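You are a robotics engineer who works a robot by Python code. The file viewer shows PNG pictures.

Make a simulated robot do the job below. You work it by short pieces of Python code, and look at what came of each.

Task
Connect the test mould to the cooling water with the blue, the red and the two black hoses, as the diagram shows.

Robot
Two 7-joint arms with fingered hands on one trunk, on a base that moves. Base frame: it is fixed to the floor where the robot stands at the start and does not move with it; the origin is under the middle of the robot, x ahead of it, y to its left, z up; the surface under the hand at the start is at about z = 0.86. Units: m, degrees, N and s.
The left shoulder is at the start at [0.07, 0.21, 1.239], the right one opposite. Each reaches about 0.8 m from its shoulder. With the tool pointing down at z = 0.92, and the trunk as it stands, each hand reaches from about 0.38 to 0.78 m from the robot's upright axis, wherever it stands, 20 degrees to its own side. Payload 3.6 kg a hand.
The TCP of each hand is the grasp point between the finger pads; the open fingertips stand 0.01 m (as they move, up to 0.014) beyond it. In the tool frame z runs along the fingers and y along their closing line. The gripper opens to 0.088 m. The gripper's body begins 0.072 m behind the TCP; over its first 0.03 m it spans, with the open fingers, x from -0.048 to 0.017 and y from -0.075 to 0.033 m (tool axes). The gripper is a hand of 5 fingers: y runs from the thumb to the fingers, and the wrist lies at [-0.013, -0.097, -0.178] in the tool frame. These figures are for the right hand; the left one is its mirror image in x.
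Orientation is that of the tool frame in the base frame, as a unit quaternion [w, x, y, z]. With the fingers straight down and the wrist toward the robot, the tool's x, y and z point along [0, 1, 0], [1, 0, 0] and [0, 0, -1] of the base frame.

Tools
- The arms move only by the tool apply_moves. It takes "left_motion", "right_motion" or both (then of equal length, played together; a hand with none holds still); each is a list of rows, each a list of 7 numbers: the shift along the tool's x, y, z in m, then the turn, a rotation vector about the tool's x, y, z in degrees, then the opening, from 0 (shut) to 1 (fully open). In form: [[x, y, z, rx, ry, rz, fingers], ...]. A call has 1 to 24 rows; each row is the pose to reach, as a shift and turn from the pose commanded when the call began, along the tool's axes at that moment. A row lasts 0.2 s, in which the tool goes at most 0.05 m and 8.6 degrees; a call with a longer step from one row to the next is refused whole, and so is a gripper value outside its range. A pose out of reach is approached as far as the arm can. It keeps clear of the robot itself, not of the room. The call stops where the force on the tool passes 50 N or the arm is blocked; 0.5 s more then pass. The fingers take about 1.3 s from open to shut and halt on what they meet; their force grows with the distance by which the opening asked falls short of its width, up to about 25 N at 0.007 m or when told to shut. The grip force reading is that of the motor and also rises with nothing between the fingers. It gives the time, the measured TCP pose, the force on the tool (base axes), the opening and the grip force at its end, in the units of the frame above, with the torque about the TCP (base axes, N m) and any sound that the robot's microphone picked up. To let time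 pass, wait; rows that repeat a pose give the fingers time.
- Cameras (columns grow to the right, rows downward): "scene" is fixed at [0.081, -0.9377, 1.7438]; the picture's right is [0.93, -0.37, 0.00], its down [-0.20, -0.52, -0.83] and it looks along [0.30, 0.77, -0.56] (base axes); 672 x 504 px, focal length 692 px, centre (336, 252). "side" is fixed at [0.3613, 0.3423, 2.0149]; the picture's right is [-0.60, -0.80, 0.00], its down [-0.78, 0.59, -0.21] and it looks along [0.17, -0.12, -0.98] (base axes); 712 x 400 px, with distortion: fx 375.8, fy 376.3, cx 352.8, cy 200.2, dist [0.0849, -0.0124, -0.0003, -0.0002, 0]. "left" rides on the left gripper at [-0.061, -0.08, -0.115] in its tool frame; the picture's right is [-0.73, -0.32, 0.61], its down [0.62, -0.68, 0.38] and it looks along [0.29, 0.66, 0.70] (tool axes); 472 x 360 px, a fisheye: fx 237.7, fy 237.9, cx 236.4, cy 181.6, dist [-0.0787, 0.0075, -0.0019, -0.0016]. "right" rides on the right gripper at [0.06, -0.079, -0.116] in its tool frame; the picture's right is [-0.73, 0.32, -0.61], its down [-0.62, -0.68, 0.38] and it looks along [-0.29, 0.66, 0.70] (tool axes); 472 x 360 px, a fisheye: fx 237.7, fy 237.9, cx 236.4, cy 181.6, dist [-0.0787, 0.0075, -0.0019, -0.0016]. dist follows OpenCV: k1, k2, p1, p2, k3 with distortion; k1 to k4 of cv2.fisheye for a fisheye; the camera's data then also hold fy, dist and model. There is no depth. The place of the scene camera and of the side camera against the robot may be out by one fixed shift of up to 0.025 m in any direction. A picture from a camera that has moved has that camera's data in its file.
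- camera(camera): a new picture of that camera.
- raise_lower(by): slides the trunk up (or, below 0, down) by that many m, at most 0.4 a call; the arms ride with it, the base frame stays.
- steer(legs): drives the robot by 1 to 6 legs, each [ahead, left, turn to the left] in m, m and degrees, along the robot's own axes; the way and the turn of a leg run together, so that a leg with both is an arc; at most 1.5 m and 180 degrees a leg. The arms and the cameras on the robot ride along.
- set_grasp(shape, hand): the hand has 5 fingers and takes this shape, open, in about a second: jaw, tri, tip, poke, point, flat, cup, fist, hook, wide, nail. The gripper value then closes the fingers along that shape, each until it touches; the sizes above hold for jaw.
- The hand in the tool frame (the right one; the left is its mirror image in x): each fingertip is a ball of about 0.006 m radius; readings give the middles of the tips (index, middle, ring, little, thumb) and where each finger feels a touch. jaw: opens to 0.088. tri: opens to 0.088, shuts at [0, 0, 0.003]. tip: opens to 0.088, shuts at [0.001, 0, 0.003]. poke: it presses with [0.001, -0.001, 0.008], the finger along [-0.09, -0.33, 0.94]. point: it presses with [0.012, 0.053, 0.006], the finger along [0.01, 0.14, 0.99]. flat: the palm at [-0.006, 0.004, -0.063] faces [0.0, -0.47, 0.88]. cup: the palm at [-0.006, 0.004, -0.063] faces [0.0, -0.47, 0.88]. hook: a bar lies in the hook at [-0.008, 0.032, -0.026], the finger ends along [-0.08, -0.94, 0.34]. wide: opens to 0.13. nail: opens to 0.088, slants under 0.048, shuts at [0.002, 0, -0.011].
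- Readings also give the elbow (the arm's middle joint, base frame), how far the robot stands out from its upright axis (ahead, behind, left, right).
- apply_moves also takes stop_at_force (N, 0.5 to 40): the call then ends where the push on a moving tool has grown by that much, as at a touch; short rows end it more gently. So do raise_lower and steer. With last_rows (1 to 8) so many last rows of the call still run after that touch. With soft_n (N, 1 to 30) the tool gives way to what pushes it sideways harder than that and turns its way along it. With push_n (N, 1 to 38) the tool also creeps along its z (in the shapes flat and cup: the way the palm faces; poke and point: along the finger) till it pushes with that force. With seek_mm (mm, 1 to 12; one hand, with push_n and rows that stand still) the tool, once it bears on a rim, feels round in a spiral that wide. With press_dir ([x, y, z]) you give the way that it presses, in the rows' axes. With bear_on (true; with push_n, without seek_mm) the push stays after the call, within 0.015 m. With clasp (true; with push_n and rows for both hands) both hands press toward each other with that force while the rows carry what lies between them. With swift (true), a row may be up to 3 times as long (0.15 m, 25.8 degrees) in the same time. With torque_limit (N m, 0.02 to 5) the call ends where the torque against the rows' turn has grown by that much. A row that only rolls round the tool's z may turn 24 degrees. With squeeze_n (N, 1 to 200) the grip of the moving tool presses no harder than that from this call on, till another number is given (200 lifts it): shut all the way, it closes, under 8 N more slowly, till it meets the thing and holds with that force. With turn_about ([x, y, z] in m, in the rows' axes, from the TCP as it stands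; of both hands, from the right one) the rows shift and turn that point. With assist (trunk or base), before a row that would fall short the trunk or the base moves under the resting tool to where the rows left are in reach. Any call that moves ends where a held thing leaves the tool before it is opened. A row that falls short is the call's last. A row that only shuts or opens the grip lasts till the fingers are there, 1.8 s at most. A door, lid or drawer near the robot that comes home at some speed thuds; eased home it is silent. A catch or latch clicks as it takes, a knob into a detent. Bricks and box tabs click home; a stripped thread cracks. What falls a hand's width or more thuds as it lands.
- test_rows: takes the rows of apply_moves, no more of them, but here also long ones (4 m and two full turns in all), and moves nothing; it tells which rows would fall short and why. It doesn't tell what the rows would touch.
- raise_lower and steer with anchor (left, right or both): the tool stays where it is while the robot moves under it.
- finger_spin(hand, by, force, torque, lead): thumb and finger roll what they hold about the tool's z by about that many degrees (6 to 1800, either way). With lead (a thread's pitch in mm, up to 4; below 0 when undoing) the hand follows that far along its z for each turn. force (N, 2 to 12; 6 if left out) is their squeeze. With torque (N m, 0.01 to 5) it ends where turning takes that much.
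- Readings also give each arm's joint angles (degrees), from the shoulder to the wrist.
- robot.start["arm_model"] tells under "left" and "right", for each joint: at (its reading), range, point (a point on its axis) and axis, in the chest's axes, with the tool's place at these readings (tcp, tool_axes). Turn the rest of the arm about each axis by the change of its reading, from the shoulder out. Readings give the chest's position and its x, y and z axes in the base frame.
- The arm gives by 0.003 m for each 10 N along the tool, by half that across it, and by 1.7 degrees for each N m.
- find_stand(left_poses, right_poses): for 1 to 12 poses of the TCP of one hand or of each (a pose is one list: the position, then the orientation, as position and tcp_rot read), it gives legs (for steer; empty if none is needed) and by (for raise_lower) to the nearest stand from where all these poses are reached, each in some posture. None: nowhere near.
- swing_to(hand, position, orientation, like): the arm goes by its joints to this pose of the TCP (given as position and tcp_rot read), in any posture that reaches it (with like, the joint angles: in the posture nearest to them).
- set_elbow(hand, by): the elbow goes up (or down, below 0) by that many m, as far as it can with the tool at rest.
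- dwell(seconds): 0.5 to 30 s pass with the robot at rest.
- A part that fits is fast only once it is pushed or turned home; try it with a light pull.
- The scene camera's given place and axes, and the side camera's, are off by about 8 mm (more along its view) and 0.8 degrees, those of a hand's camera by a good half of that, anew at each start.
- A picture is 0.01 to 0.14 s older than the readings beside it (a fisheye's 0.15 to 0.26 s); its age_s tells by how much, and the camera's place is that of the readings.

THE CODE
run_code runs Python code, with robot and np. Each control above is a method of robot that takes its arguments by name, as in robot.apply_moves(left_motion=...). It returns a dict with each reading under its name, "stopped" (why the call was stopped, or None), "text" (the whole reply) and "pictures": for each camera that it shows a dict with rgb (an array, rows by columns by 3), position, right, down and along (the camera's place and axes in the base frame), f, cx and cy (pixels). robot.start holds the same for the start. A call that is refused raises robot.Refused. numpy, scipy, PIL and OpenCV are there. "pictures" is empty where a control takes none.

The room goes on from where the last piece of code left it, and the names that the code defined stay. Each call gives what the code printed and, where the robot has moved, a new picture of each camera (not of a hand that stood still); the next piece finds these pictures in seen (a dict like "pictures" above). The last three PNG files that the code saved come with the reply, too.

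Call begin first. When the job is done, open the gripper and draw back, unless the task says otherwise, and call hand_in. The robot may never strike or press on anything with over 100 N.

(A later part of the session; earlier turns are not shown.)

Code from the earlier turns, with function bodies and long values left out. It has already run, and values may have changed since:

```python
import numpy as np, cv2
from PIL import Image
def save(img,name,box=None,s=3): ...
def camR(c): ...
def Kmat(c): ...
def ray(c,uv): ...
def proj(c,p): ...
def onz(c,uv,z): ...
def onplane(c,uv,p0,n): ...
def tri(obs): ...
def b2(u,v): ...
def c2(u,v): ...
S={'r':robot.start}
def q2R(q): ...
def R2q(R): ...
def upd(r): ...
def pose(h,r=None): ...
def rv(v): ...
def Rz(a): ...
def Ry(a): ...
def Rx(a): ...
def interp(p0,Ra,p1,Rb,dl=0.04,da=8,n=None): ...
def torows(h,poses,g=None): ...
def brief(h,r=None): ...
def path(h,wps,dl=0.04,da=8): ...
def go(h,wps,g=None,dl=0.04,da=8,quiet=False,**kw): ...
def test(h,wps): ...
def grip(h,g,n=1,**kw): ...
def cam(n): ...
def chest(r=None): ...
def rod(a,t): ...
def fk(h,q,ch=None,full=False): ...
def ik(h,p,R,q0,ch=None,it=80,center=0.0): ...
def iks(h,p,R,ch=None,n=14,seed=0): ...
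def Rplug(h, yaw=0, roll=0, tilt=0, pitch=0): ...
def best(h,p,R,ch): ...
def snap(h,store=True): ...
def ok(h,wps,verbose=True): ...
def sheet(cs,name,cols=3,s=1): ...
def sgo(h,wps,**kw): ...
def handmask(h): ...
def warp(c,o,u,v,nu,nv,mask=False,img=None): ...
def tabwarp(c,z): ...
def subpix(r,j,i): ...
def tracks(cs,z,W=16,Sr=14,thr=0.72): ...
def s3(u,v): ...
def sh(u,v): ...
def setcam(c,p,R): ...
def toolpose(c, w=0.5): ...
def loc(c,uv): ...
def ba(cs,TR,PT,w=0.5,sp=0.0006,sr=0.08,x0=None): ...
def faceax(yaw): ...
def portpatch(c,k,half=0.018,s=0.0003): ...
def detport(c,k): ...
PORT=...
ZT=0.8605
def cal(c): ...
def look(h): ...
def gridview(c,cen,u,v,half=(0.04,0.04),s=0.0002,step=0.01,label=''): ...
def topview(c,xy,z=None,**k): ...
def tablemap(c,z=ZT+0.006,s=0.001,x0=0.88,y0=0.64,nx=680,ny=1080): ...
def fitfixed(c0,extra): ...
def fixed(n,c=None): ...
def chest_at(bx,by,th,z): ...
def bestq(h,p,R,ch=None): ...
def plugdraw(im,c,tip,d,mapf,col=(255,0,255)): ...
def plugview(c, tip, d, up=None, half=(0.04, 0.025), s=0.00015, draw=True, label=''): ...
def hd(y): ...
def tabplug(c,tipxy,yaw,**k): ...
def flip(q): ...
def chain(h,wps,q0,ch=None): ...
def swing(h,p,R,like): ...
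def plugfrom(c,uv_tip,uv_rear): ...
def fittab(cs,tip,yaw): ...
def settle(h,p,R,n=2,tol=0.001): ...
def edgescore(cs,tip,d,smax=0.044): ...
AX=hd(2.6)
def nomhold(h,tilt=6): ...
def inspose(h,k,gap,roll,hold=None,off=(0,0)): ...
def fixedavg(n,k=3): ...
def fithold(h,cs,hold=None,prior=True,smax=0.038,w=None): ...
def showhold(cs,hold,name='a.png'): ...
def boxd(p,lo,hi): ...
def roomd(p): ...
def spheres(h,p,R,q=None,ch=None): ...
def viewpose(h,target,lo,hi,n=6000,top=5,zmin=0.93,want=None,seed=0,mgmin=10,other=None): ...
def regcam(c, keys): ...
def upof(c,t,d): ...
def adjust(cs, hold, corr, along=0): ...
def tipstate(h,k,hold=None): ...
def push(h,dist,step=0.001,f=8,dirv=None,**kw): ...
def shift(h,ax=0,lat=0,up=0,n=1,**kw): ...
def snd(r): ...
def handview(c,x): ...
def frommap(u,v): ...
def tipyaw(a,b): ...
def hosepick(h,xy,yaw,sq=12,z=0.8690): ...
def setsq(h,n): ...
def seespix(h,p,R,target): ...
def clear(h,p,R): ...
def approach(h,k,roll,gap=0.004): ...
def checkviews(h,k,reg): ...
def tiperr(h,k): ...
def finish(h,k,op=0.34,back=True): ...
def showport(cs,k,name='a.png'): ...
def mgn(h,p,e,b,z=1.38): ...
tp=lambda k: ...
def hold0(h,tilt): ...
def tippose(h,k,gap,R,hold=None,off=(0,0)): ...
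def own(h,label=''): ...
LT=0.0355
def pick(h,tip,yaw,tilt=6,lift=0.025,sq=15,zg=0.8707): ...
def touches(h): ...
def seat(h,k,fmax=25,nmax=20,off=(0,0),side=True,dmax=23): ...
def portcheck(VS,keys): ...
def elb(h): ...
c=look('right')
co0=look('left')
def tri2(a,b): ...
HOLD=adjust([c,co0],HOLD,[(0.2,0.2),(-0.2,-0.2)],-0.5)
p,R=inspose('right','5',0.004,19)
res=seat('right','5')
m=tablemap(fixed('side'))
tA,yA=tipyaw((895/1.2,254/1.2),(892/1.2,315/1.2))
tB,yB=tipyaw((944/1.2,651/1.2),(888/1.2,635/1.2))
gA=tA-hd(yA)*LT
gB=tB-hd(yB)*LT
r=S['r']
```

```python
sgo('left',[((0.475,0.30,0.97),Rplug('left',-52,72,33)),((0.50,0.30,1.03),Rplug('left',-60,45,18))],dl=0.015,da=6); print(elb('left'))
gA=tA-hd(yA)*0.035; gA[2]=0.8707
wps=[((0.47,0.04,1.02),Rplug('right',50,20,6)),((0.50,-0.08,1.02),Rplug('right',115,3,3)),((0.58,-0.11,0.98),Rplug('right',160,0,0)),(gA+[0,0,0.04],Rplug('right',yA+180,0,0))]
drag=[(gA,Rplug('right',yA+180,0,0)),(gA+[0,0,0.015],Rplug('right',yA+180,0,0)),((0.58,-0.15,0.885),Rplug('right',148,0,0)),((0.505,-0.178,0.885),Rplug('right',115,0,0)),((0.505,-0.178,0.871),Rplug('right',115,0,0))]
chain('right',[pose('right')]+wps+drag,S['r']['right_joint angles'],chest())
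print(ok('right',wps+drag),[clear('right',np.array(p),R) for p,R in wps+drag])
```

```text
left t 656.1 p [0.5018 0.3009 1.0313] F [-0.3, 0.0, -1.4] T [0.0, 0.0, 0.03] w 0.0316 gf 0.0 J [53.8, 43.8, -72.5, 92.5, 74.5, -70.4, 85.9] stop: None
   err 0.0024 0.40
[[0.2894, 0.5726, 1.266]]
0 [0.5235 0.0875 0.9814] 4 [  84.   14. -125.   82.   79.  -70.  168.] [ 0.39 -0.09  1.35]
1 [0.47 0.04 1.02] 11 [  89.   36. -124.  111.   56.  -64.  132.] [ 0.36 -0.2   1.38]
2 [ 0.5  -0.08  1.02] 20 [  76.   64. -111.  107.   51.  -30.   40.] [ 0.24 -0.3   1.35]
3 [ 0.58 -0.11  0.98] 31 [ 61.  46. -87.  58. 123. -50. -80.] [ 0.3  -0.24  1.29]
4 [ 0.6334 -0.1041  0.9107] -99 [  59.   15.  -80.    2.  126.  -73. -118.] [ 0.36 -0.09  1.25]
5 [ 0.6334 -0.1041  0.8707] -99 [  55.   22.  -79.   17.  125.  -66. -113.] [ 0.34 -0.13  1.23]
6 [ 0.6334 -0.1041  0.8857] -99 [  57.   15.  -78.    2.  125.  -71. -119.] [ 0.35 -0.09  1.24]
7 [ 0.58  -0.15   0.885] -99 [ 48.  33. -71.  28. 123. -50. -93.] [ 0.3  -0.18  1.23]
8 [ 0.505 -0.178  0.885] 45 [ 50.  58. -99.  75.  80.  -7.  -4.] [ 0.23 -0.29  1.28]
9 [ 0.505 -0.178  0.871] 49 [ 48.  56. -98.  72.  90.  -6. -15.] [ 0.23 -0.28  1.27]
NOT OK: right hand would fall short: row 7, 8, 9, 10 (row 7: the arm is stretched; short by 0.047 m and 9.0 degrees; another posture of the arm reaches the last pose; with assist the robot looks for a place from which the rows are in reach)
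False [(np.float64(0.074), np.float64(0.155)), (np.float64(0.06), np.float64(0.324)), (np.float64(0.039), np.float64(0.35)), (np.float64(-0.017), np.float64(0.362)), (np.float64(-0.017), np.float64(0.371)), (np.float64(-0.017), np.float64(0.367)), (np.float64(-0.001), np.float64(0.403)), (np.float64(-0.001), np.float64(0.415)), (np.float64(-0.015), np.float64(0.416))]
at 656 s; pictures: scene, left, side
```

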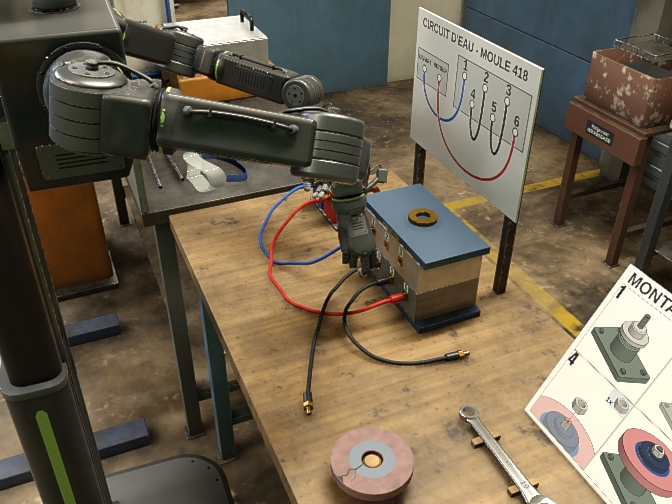

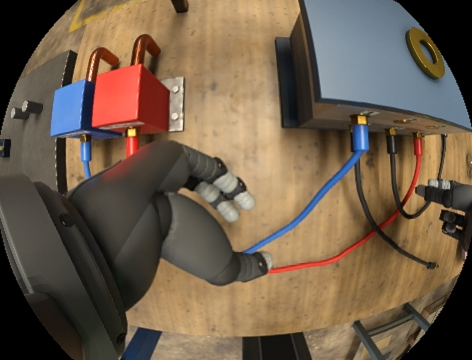

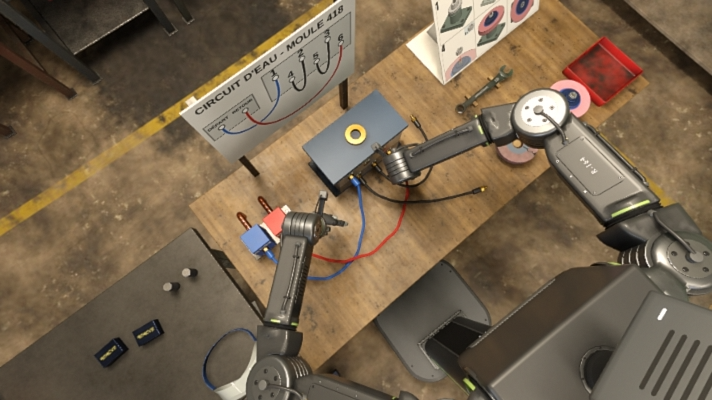

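```python
for b in [(0.02,0.17,0),(0.02,0,0),(0.02,-0.1,0),(0.04,-0.1,0),(0.04,-0.15,0),(0.04,-0.2,0),(0.04,-0.15,10)]:
    print(b,'R A',[mgn('right',gA,(yA+180,0,t),b,z) for z in (1.38,1.3,1.22) for t in (0,-8)],'hose',[mgn('right',np.array([0.555,-0.085,0.869]),(155,0,0),b,z) for z in (1.38,1.3)],
      'L A2',mgn('left',np.array([0.505,-0.178,0.87]),(-65,0,6),b),'B',mgn('left',gB,(yB,0,6),b))
print(robot.start['arm_model']['right'])
```

```text
(0.02, 0.17, 0) R A [-99, -99, -99, -99, 2, 21] hose [43, 45] L A2 -99 B -99
(0.02, 0, 0) R A [-99, -99, -99, 34, 24, 35] hose [45, 25] L A2 -99 B 12
(0.02, -0.1, 0) R A [-99, -99, -99, 23, 25, 35] hose [31, 12] L A2 13 B 16
(0.04, -0.1, 0) R A [-99, -99, 12, 32, 31, 39] hose [19, 16] L A2 13 B 15
(0.04, -0.15, 0) R A [-99, -99, -99, 23, 26, 32] hose [21, 15] L A2 13 B 19
(0.04, -0.2, 0) R A [-99, -99, -99, -99, 12, 22] hose [18, 14] L A2 14 B 25
(0.04, -0.15, 10) R A [-99, 23, 38, 43, 38, 41] hose [21, 22] L A2 12 B 22
{'at': [135.61, 21.3, -129.35, 97.14, -85.39, 53.28, -108.51], 'range': [[-66.0, 170.0], [-23.0, 147.0], [-147.0, 147.0], [2.0, 144.0], [-164.0, 164.0], [-81.0, 81.0], [-172.0, 172.0]], 'point': [[0.0671, -0.1436, 0.0002], [0.0671, -0.2115, 0.0001], [0.1269, -0.245, 0.0615], [0.2855, -0.3021, 0.1977], [0.3592, -0.2392, 0.1861], [0.471, -0.0886, 0.1224], [0.5042, -0.0886, 0.0786]], 'axis': [[0.0, -1.0, -0.001], [0.7162, 0.0007, -0.6979], [0.6502, -0.3638, 0.6669], [-0.3932, 0.59, 0.7052], [0.5643, 0.7604, -0.3216], [-0.7552, 0.318, -0.5732], [0.6048, 0.0007, -0.7964]], 'slides': [False, False, False, False, False, False, False], 'tcp': [0.5685, -0.0759, -0.055], 'tool_axes': [[0.0001, 1.0, 0.0009], [1.0, -0.0001, 0.0037], [0.0037, 0.0009, -1.0]]}
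at 656 s; pictures: none, as the robot has not moved
```

```python
wps=[((0.47,0.04,1.02),Rplug('right',50,20,6)),((0.49,-0.06,1.0),Rplug('right',110,3,3)),((0.555,-0.088,0.92),Rplug('right',155,0,0))]
drag=[((0.555,-0.088,0.869),Rplug('right',155,0,0)),((0.555,-0.088,0.882),Rplug('right',155,0,0)),((0.51,-0.105,0.882),Rplug('right',130,0,0)),((0.455,-0.12,0.882),Rplug('right',105,0,0)),((0.455,-0.12,0.871),Rplug('right',105,0,0))]
chain('right',[pose('right')]+wps+drag,S['r']['right_joint angles'],chest())
print(ok('right',wps+drag))
sgo('right',wps,dl=0.025,da=6); print(elb('right'))
c=look('right')
def localmap(c,xy,z,half=0.08,s=0.0003):
    n=int(2*half/s); im=warp(c,(xy[0]+half,xy[1]+half,z),(0,-s,0),(-s,0,0),n,n).copy()
    for x in np.arange(np.ceil((xy[0]-half)*50)/50,xy[0]+half,0.02):
        for y in np.arange(np.ceil((xy[1]-half)*50)/50,xy[1]+half,0.02):
            q=(int(round((xy[1]+half-y)/s)),int(round((xy[0]+half-x)/s))); cv2.drawMarker(im,q,(0,255,255),0,5)
            if x>xy[0]+half-0.04 and x<=xy[0]+half-0.02: cv2.putText(im,'%.2f'%y,(q[0]-15,q[1]-5),0,0.4,(255,255,255))
            if y>xy[1]+half-0.04 and y<=xy[1]+half-0.02: cv2.putText(im,'%.2f'%x,(q[0]-35,q[1]+13),0,0.4,(255,255,0))
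    return im
sheet([localmap(x,(0.56,-0.08),ZT+0.004) for x in (c,fixedavg('scene'),fixed('side'))],'a.png',3,1.0)
```

```text
0 [0.5235 0.0875 0.9814] 4 [  84.   14. -125.   82.   79.  -70.  168.] [ 0.39 -0.09  1.35]
1 [0.47 0.04 1.02] 11 [  89.   36. -124.  111.   56.  -64.  132.] [ 0.36 -0.2   1.38]
2 [ 0.49 -0.06  1.  ] 19 [  72.   61. -111.  109.   36.  -33.   59.] [ 0.25 -0.3   1.34]
3 [ 0.555 -0.088  0.92 ] 29 [ 53.  44. -87.  60. 121. -39. -76.] [ 0.29 -0.23  1.26]
4 [ 0.555 -0.088  0.869] 39 [ 47.  35. -79.  44. 123. -42. -88.] [ 0.29 -0.19  1.22]
5 [ 0.555 -0.088  0.882] 39 [ 47.  38. -79.  49. 120. -42. -84.] [ 0.29 -0.21  1.23]
6 [ 0.51  -0.105  0.882] 49 [ 51.  52. -98.  76.  96. -11. -30.] [ 0.25 -0.26  1.26]
7 [ 0.455 -0.12   0.882] 50 [ 17.  57. -60.  94.  20. -27.  45.] [ 0.16 -0.28  1.23]
8 [ 0.455 -0.12   0.871] 53 [ 16.  56. -60.  91.  19. -26.  45.] [ 0.16 -0.28  1.22]
True
right t 662.9 p [ 0.552  -0.0887  0.9185] F [-0.8, -0.5, -0.4] T [0.02, 0.01, 0.01] w 0.0242 gf 0.2 J [79.0, 35.2, -143.5, 61.0, 13.0, 29.0, 64.4] stop: None
   err 0.0034 0.43
[[0.3396, -0.2001, 1.3285]]
at 663 s; pictures: scene, right, side, a.png
```

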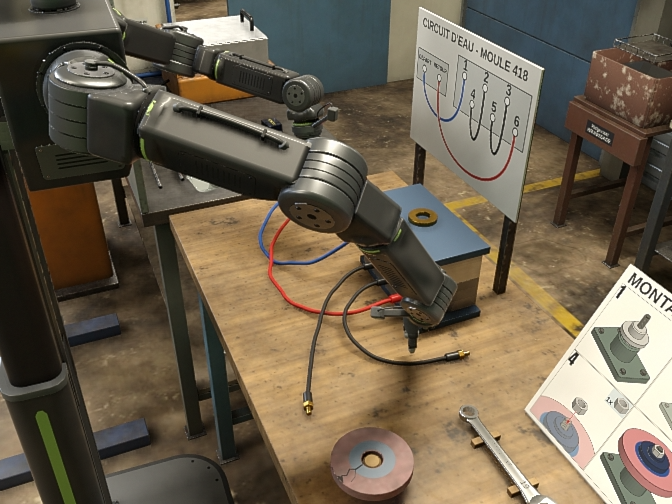

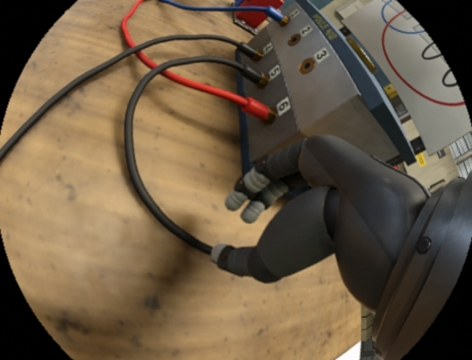

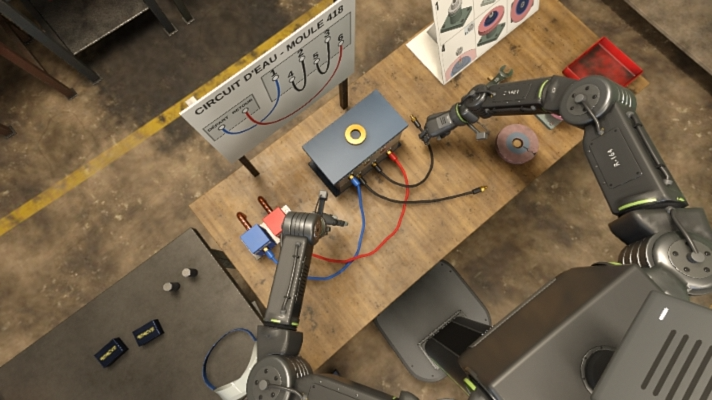

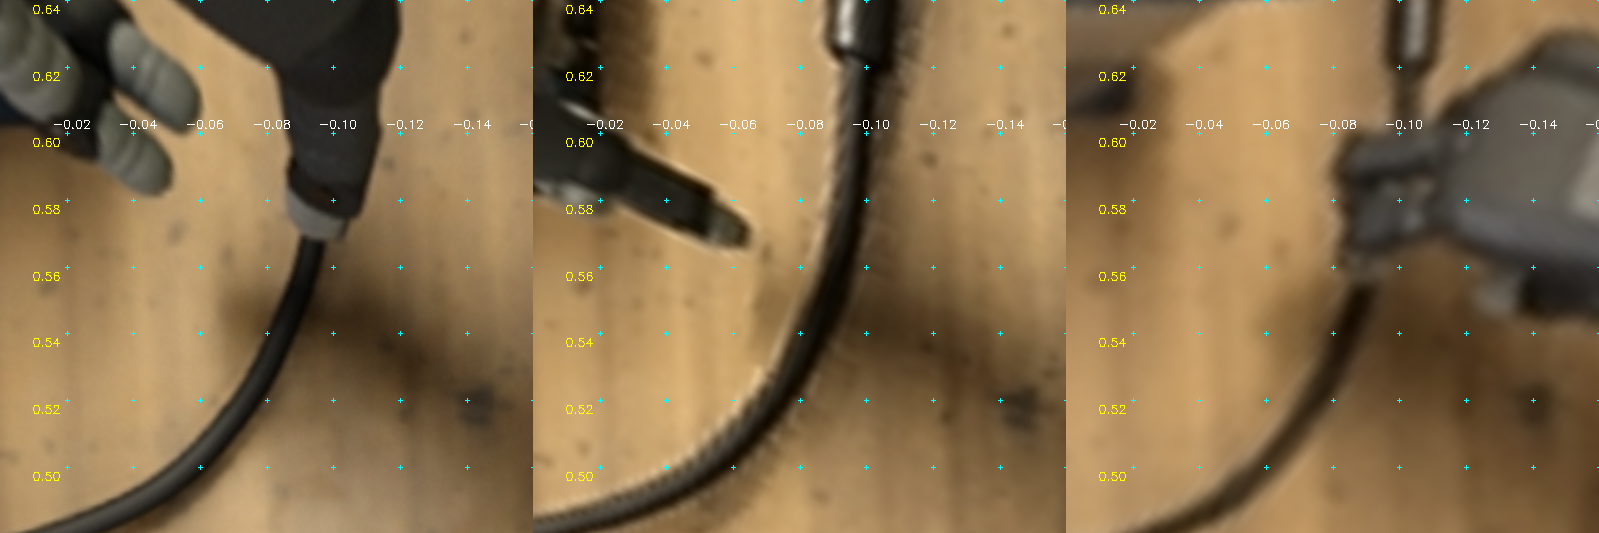

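```python
hosepick('right',(0.556,-0.0905),161)
print(S['r']['right_fingertips'])
```

```text
right t 667.7 p [ 0.5574 -0.0924  0.8691] F [-0.1, 0.3, 0.6] T [-0.03, 0.02, -0.01] w 0.0247 gf 0.1 J [61.8, 29.3, -125.1, 36.3, -4.8, 42.0, 67.5] stop: stopped in row 8 (right hand): the force on the tool changed by as much as was asked; the commanded pose now lies on the row's line, as far along as the tool got
   err 0.0039 0.25
right t 669.5 p [ 0.5572 -0.0909  0.8716] F [-3.1, 1.2, 8.2] T [-0.02, 0.05, -0.04] w 0.0001 gf 11.6 J [62.1, 29.5, -125.2, 36.7, -4.8, 42.1, 67.7] stop: None
None
right t 671.4 p [ 0.5563 -0.0899  0.8852] F [0.7, -0.2, 0.1] T [-0.01, 0.03, 0.0] w 0.0001 gf 12.1 J [65.4, 32.4, -126.5, 43.5, -6.0, 39.2, 69.3] stop: None
   err 0.0019 0.11
None
[[0.0045, 0.0038, 0.0036], [-0.0063, 0.0033, 0.0044], [-0.0213, -0.0027, -0.0548], [-0.0312, -0.0041, -0.059], [-0.0007, -0.0099, 0.0044]]
at 672 s; pictures: scene, right, side
```

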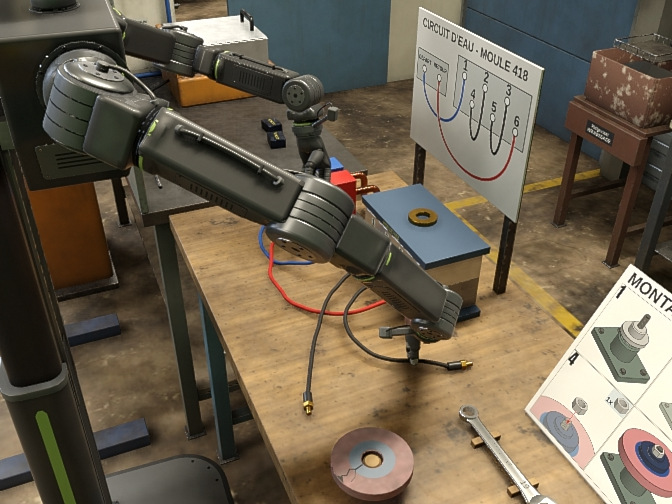

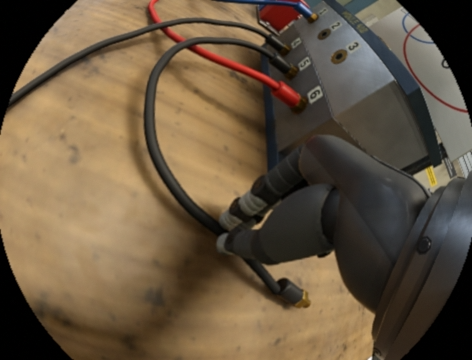

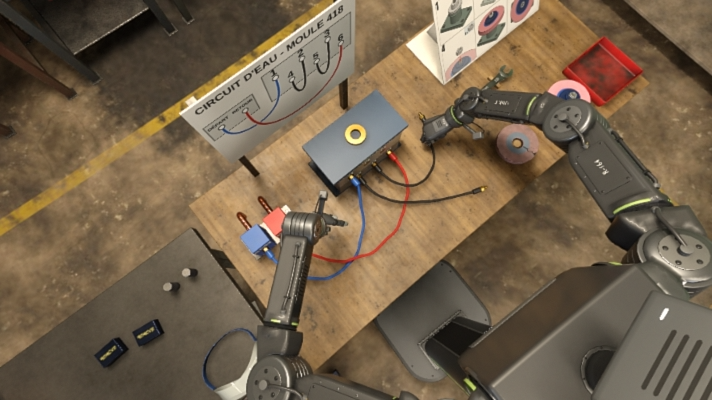

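```python
c=look('right'); cC=fixedavg('scene')
Image.fromarray(c['rgb']).crop((140,150,340,330)).resize((900,810),Image.LANCZOS).save('a.png')
Image.fromarray(cC['rgb']).crop((340,300,490,400)).resize((1200,800),Image.LANCZOS).save('b.png')
print(S['r']['text'][:1500])
```

```text
t: 672.0
left_position: [0.5019, 0.3007, 1.0314]
left_tcp_rot: [-0.065, 0.403, 0.82, -0.402]
left_force: [-0.2, -0.3, 0.4]
left_mean force: [-0.18, -0.03, 0.33]
left_ft_torque: [0.01, 0.02, 0.0]
left_grip_width: 0.0316
left_grip_force: 0.1
left_shape: tri
left_fingertips: [[-0.0086, 0.0212, 0.0027], [0.0081, 0.0217, 0.0027], [0.0212, -0.0063, -0.0459], [0.0302, -0.0077, -0.052], [0.0006, -0.0232, 0.0033]]
left_joint angles: [53.7, 43.8, -72.4, 92.2, 74.6, -70.3, 85.7]
left_elbow: [0.2902, 0.5745, 1.2674]
right_position: [0.5562, -0.0898, 0.8852]
right_tcp_rot: [0.0, 0.166, 0.986, 0.001]
right_force: [0.7, -0.3, -0.1]
right_mean force: [-0.3, -0.01, -0.58]
right_ft_torque: [0.01, 0.01, 0.01]
right_grip_width: 0.0001
right_grip_force: 12.0
right_shape: tri
right_fingertips: [[0.0045, 0.0038, 0.0036], [-0.0063, 0.0033, 0.0044], [-0.0213, -0.0027, -0.0548], [-0.0312, -0.0041, -0.059], [-0.0007, -0.0099, 0.0044]]
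right_joint angles: [65.4, 32.4, -126.5, 43.5, -6.0, 39.2, 69.3]
right_elbow: [0.3273, -0.1851, 1.2742]
trunk travel left (down, up): [-0.939, 0.001]
robot x, y, heading: [0.0202, 0.1699, -0.1]
stands out: [0.592, 0.267, 0.476, 0.432]
chest position: [0.0244, 0.1702, 1.4032]
chest axes: [[1.0, -0.0002, -0.0032], [0.0002, 1.0, 0.0001], [0.0032, -0.0001, 1.0]]
at 672 s; pictures: scene, side, a.png, b.png
```

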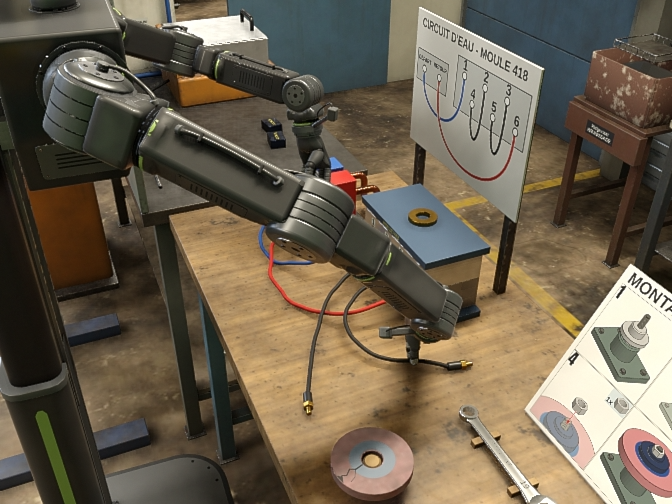

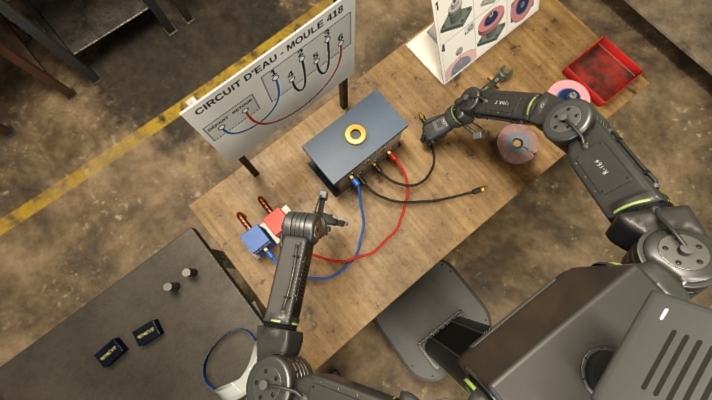

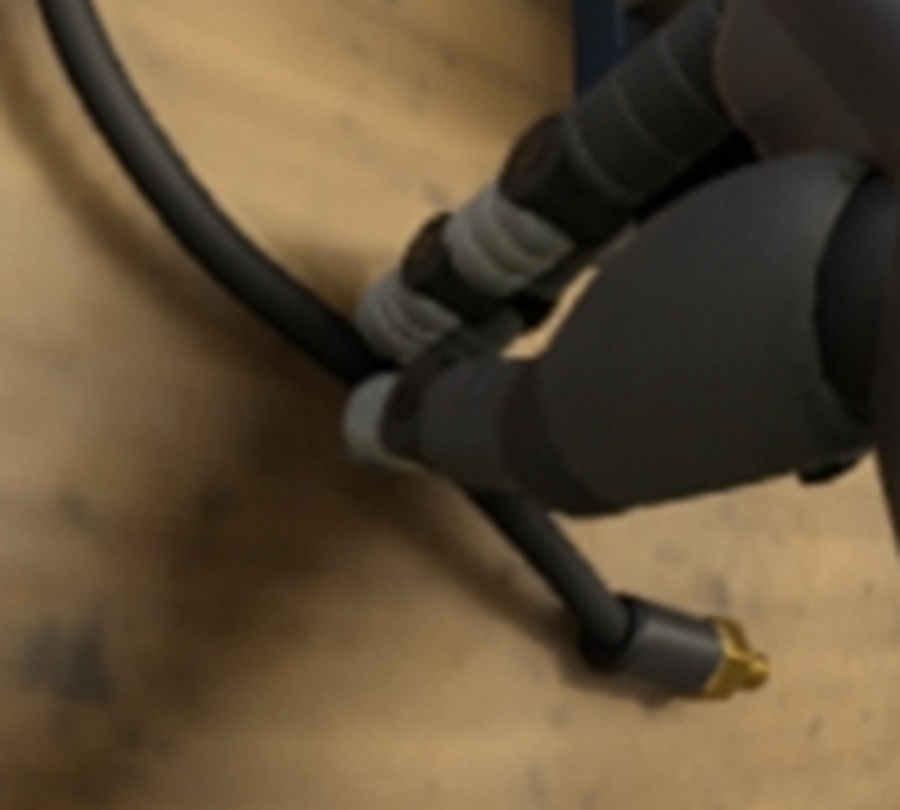

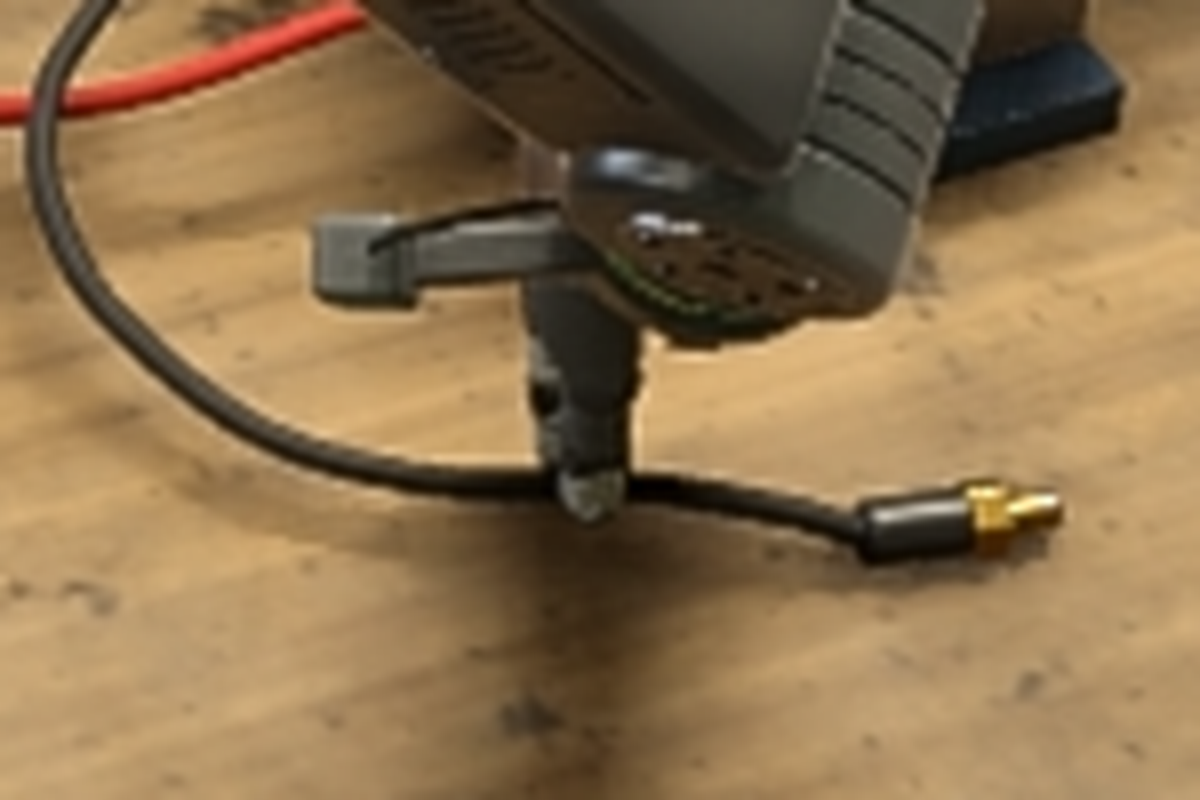

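```python
for b in [(0.02,-0.1,0),(0.03,-0.2,0)]:
    for xy in [(0.52,-0.17),(0.48,-0.17),(0.48,-0.13),(0.44,-0.18)]:
        print(b,xy,[(yw,mgn('left',np.array([*xy,0.871]),(yw,0,6),b,1.36)) for yw in (-20,-35,-50,-70,-90)])
```

```text
(0.02, -0.1, 0) (0.52, -0.17) [(-20, -99), (-35, 3), (-50, 9), (-70, 16), (-90, 24)]
(0.02, -0.1, 0) (0.48, -0.17) [(-20, -99), (-35, 2), (-50, 5), (-70, 12), (-90, 18)]
(0.02, -0.1, 0) (0.48, -0.13) [(-20, 1), (-35, 3), (-50, 7), (-70, 13), (-90, 19)]
(0.02, -0.1, 0) (0.44, -0.18) [(-20, -99), (-35, 0), (-50, 3), (-70, 8), (-90, 12)]
(0.03, -0.2, 0) (0.52, -0.17) [(-20, 4), (-35, 7), (-50, 10), (-70, 14), (-90, 25)]
(0.03, -0.2, 0) (0.48, -0.17) [(-20, 3), (-35, 5), (-50, 7), (-70, 12), (-90, 20)]
(0.03, -0.2, 0) (0.48, -0.13) [(-20, 4), (-35, 5), (-50, 7), (-70, 8), (-90, 22)]
(0.03, -0.2, 0) (0.44, -0.18) [(-20, 2), (-35, 3), (-50, 4), (-70, 8), (-90, 14)]
at 672 s; pictures: none, as the robot has not moved
```

```python
sgo('right',[((0.55,-0.095,0.925),Rplug('right',155,0,0)),((0.52,-0.125,0.935),Rplug('right',130,0,0)),((0.50,-0.15,0.935),Rplug('right',108,0,0))],dl=0.01,da=4)
cC=fixedavg('scene'); Image.fromarray(cC['rgb']).crop((320,300,500,450)).resize((1080,900),Image.LANCZOS).save('b.png')
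```

```text
right t 676.7 p [ 0.499  -0.1508  0.9352] F [-1.1, -0.7, -1.0] T [0.0, 0.01, 0.0] w 0.0001 gf 12.1 J [78.6, 58.2, -133.2, 92.0, 1.1, -14.5, 95.6] stop: None
   err 0.0013 0.42
at 677 s; pictures: scene, right, side, b.png
```

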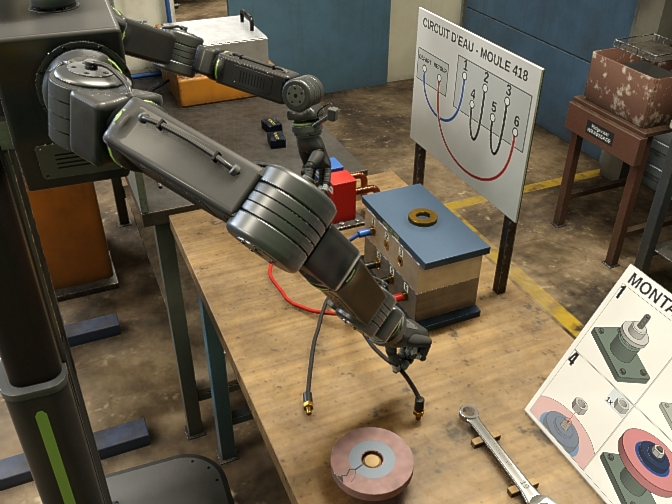

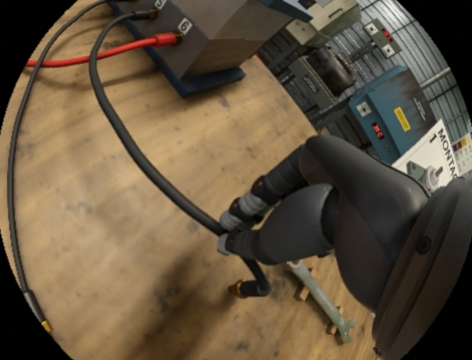

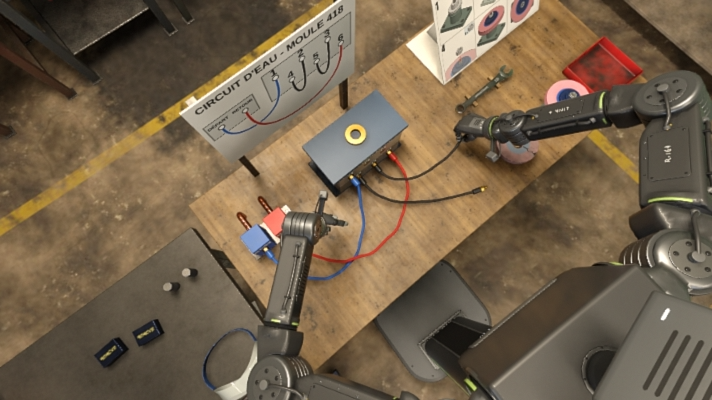

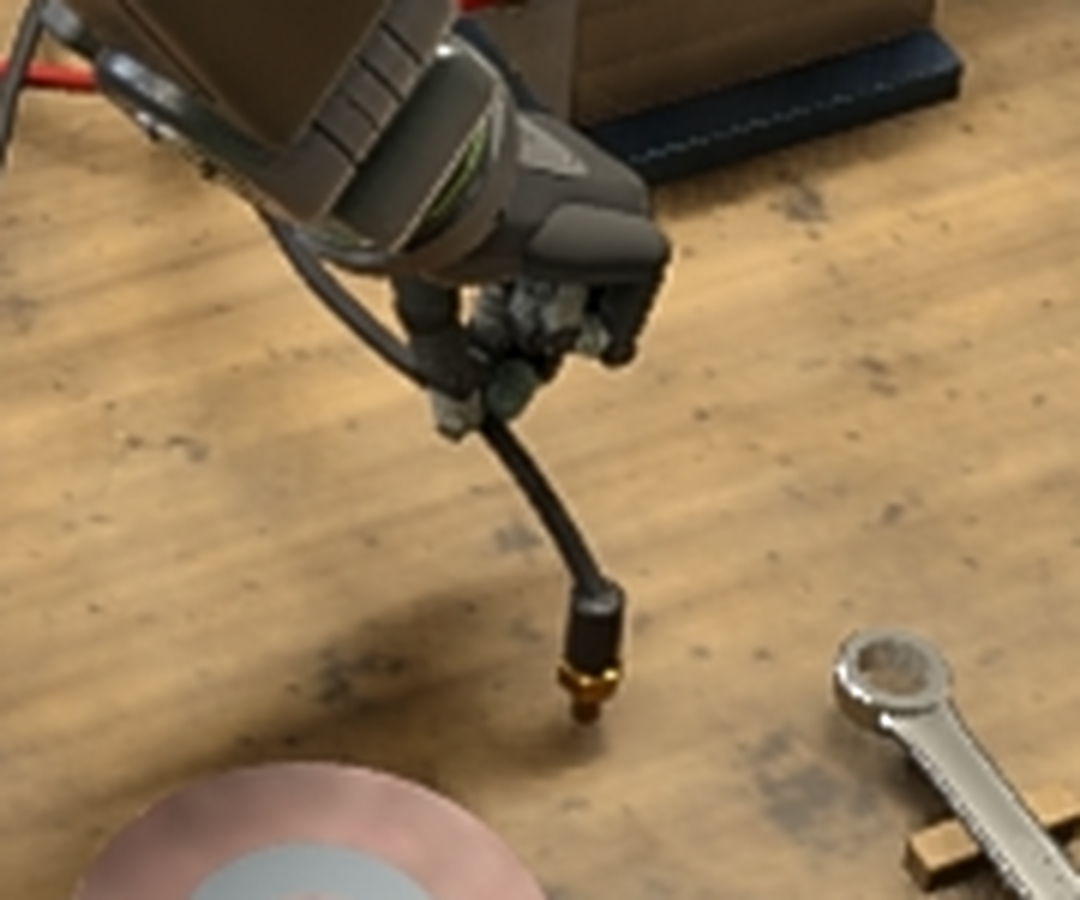

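```python
Rr=Rplug('right',106,0,0)
sgo('right',[((0.499,-0.149,0.925),Rr),((0.496,-0.132,0.912),Rr),((0.492,-0.112,0.892),Rr),((0.488,-0.098,0.876),Rr)],dl=0.004,da=4)
cC=fixedavg('scene'); Image.fromarray(cC['rgb']).crop((320,300,500,450)).resize((1080,900),Image.LANCZOS).save('b.png')
```

```text
right t 682.4 p [ 0.4898 -0.0986  0.8756] F [-0.4, -0.7, 0.2] T [-0.02, -0.02, 0.02] w 0.0001 gf 11.7 J [62.0, 50.3, -121.1, 86.9, -5.4, -23.2, 101.3] stop: None
   err 0.0019 0.22
at 682 s; pictures: scene, right, side, b.png
```

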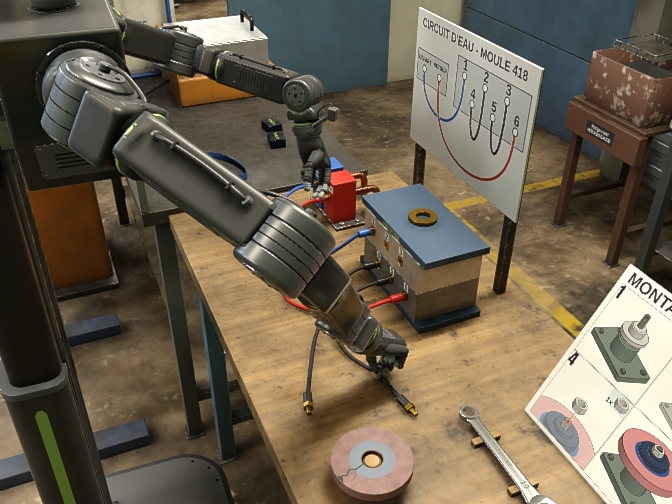

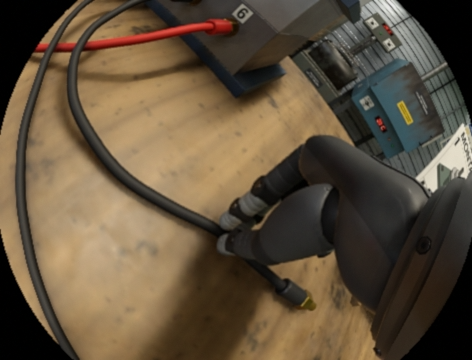

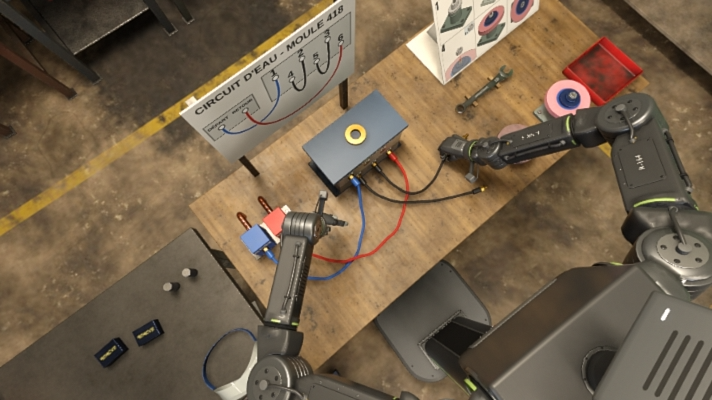

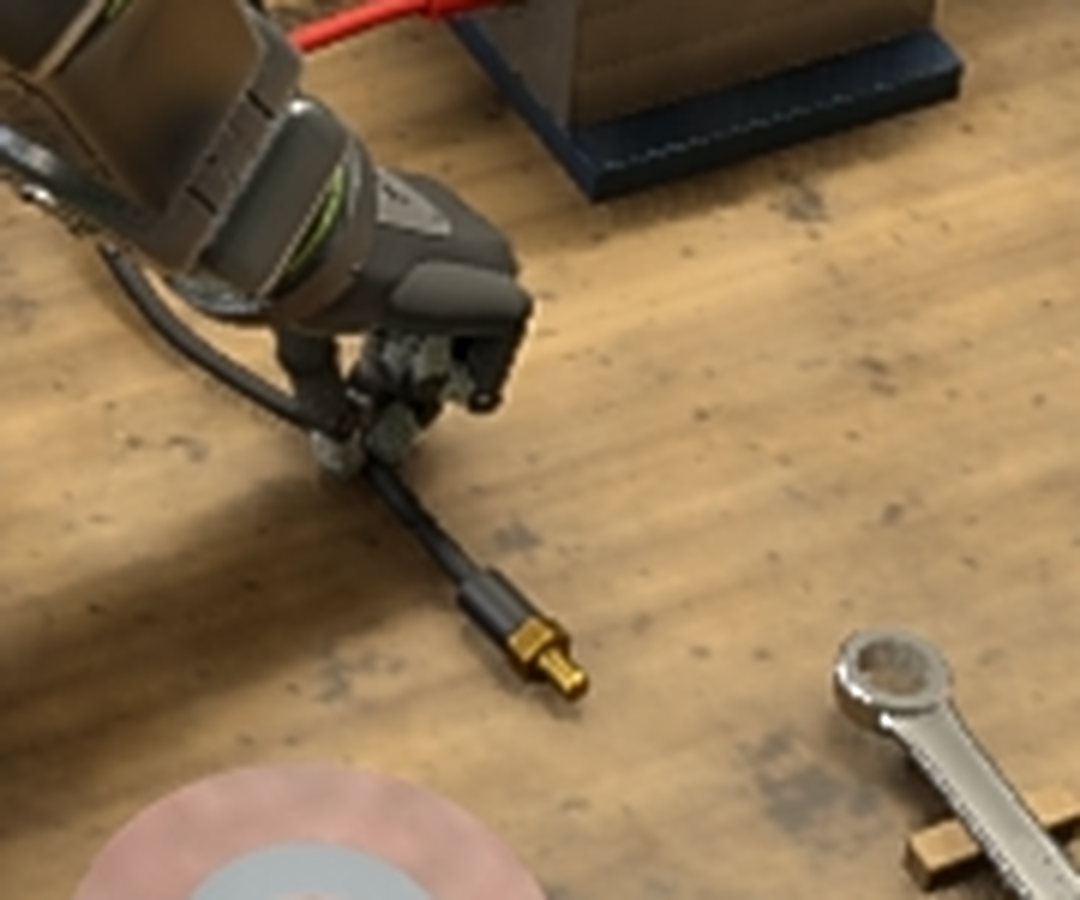

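```python
go('right',[((0.488,-0.098,0.873),Rr)],quiet=True); grip('right',0.3,2)
sgo('right',[((0.488,-0.098,0.93),Rr),((0.47,-0.13,1.03),Rplug('right',100,0,0)),((0.46,-0.15,1.12),Rplug('right',95,0,0))],dl=0.025); print(elb('right'))
sgo('left',[((0.50,0.30,1.09),Rplug('left',-70,30,10))],dl=0.025); print(elb('left'))
m=tablemap(fixed('side')); save(m,'a.png',None,1.2)
```

```text
right t 687.2 p [ 0.4598 -0.1497  1.1176] F [-0.1, 0.1, 0.5] T [0.0, 0.02, 0.04] w 0.0261 gf 0.1 J [93.6, 84.5, -116.6, 126.6, 44.5, -45.5, 56.4] stop: None
   err 0.0024 0.67
[[0.1453, -0.3441, 1.3978]]
left t 688.9 p [0.4992 0.3002 1.0898] F [-0.2, -0.3, 0.7] T [-0.01, -0.01, -0.02] w 0.0316 gf 0.0 J [71.8, 45.2, -87.1, 104.5, 68.9, -74.5, 86.6] stop: None
   err 0.0008 0.25
[[0.3167, 0.5773, 1.3306]]
at 689 s; pictures: scene, right, left, side, a.png
```

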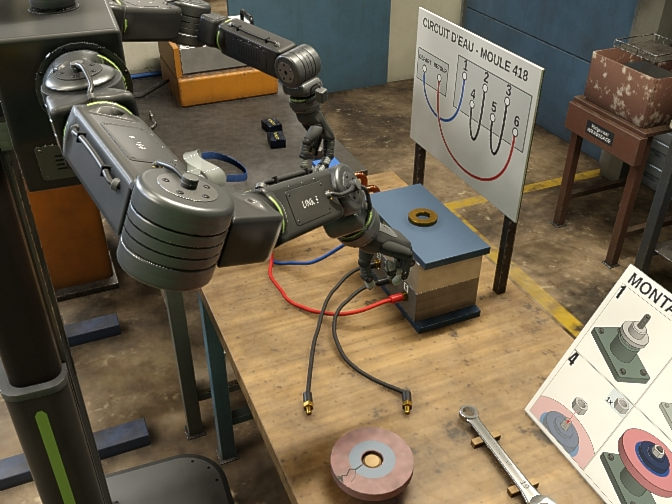

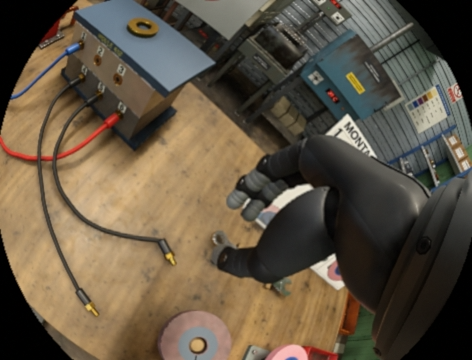

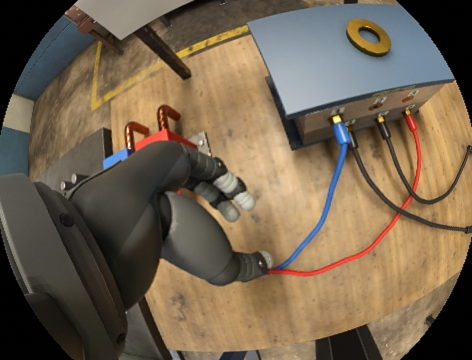

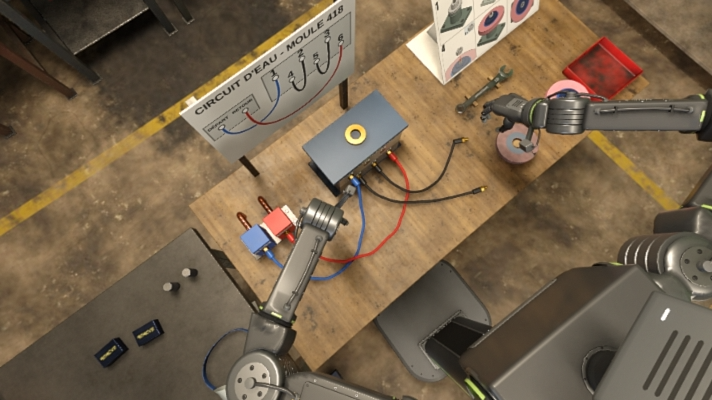

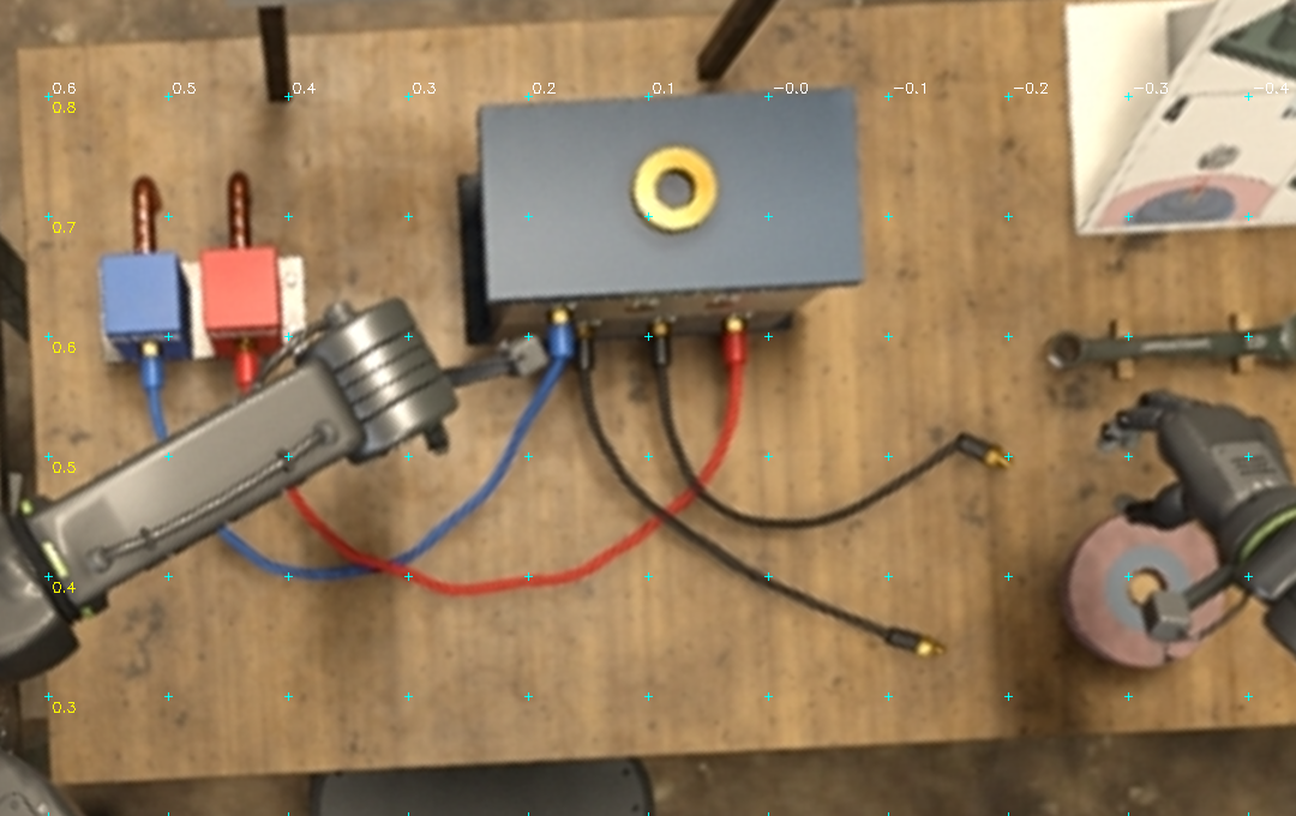

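```python
tA,yA=tipyaw((1012/1.2,465/1.2),(961/1.2,438/1.2)); print(tA,yA)
gA=tA-hd(yA)*LT; gA[2]=0.8707
for b in [(0,0,0),(0,-0.05,0),(0,-0.1,0),(-0.03,-0.1,0),(0,-0.15,0),(-0.03,-0.15,0),(0,-0.2,0),(0,-0.12,8)]:
    print(b,'A',mgn('left',gA,(yA,0,6),b,1.4),'B',mgn('left',gB,(yB,0,6),b,1.4),'mid',mgn('left',np.array([0.47,0.0,0.99]),(-50,25,6),b,1.4),
      'p3',[mgn('left',PORT['3']-AX*g,(2.6,35,6),b,1.4) for g in (0.07,0.02)],'p2',[mgn('left',PORT['2']-AX*g,(2.6,18,6),b,1.4) for g in (0.07,0.02)],
      'view',mgn('right',np.array([0.50,-0.12,0.935]),(55,55,22),b,1.4))
```

```text
[ 0.4925 -0.2033  0.8688] -117.89727103094768
(0, 0, 0) A 2 B 18 mid 21 p3 [23, 23] p2 [14, 14] view 35
(0, -0.05, 0) A 18 B 19 mid 22 p3 [24, 24] p2 [15, 15] view 36
(0, -0.1, 0) A 28 B 22 mid 22 p3 [25, 25] p2 [16, 16] view 36
(-0.03, -0.1, 0) A 23 B 25 mid 23 p3 [25, 24] p2 [16, 16] view 32
(0, -0.15, 0) A 36 B 25 mid 23 p3 [25, 25] p2 [17, 18] view 36
(-0.03, -0.15, 0) A 32 B 29 mid 24 p3 [26, 25] p2 [17, 18] view 30
(0, -0.2, 0) A 38 B 31 mid 24 p3 [26, 26] p2 [18, 19] view 28
(0, -0.12, 8) A 20 B 26 mid 23 p3 [25, 24] p2 [16, 16] view 40
at 689 s; pictures: none, as the robot has not moved
```

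```python
r=upd(robot.steer(legs=[[-0.03,-0.30,0]])); print(r['stopped'],r['robot x, y, heading']); brief('left'); brief('right')
c=look('left'); c2=look('right')
ims=[plugview(x,PORT[k]+AX*0.0145,AX,upof(x,PORT[k],AX),label=k) for x in (c,) for k in ('1','4','5','6','2','3')]
sheet(ims,'a.png',3,1.0)
```

```text
None [-0.0087, -0.1299, 0.4]
left t 691.6 p [0.4696 0.0017 1.0913] F [-0.5, -0.5, 0.2] T [0.05, 0.0, -0.01] w 0.0316 gf 0.1 J [71.8, 45.2, -87.1, 104.5, 68.9, -74.5, 86.6] stop: None
right t 691.6 p [ 0.4308 -0.4469  1.1183] F [0.3, 0.5, 0.4] T [0.0, -0.01, -0.01] w 0.0261 gf 0.2 J [94.1, 84.9, -116.2, 127.0, 45.4, -46.1, 55.7] stop: None
at 693 s; pictures: scene, right, left, side, a.png
```

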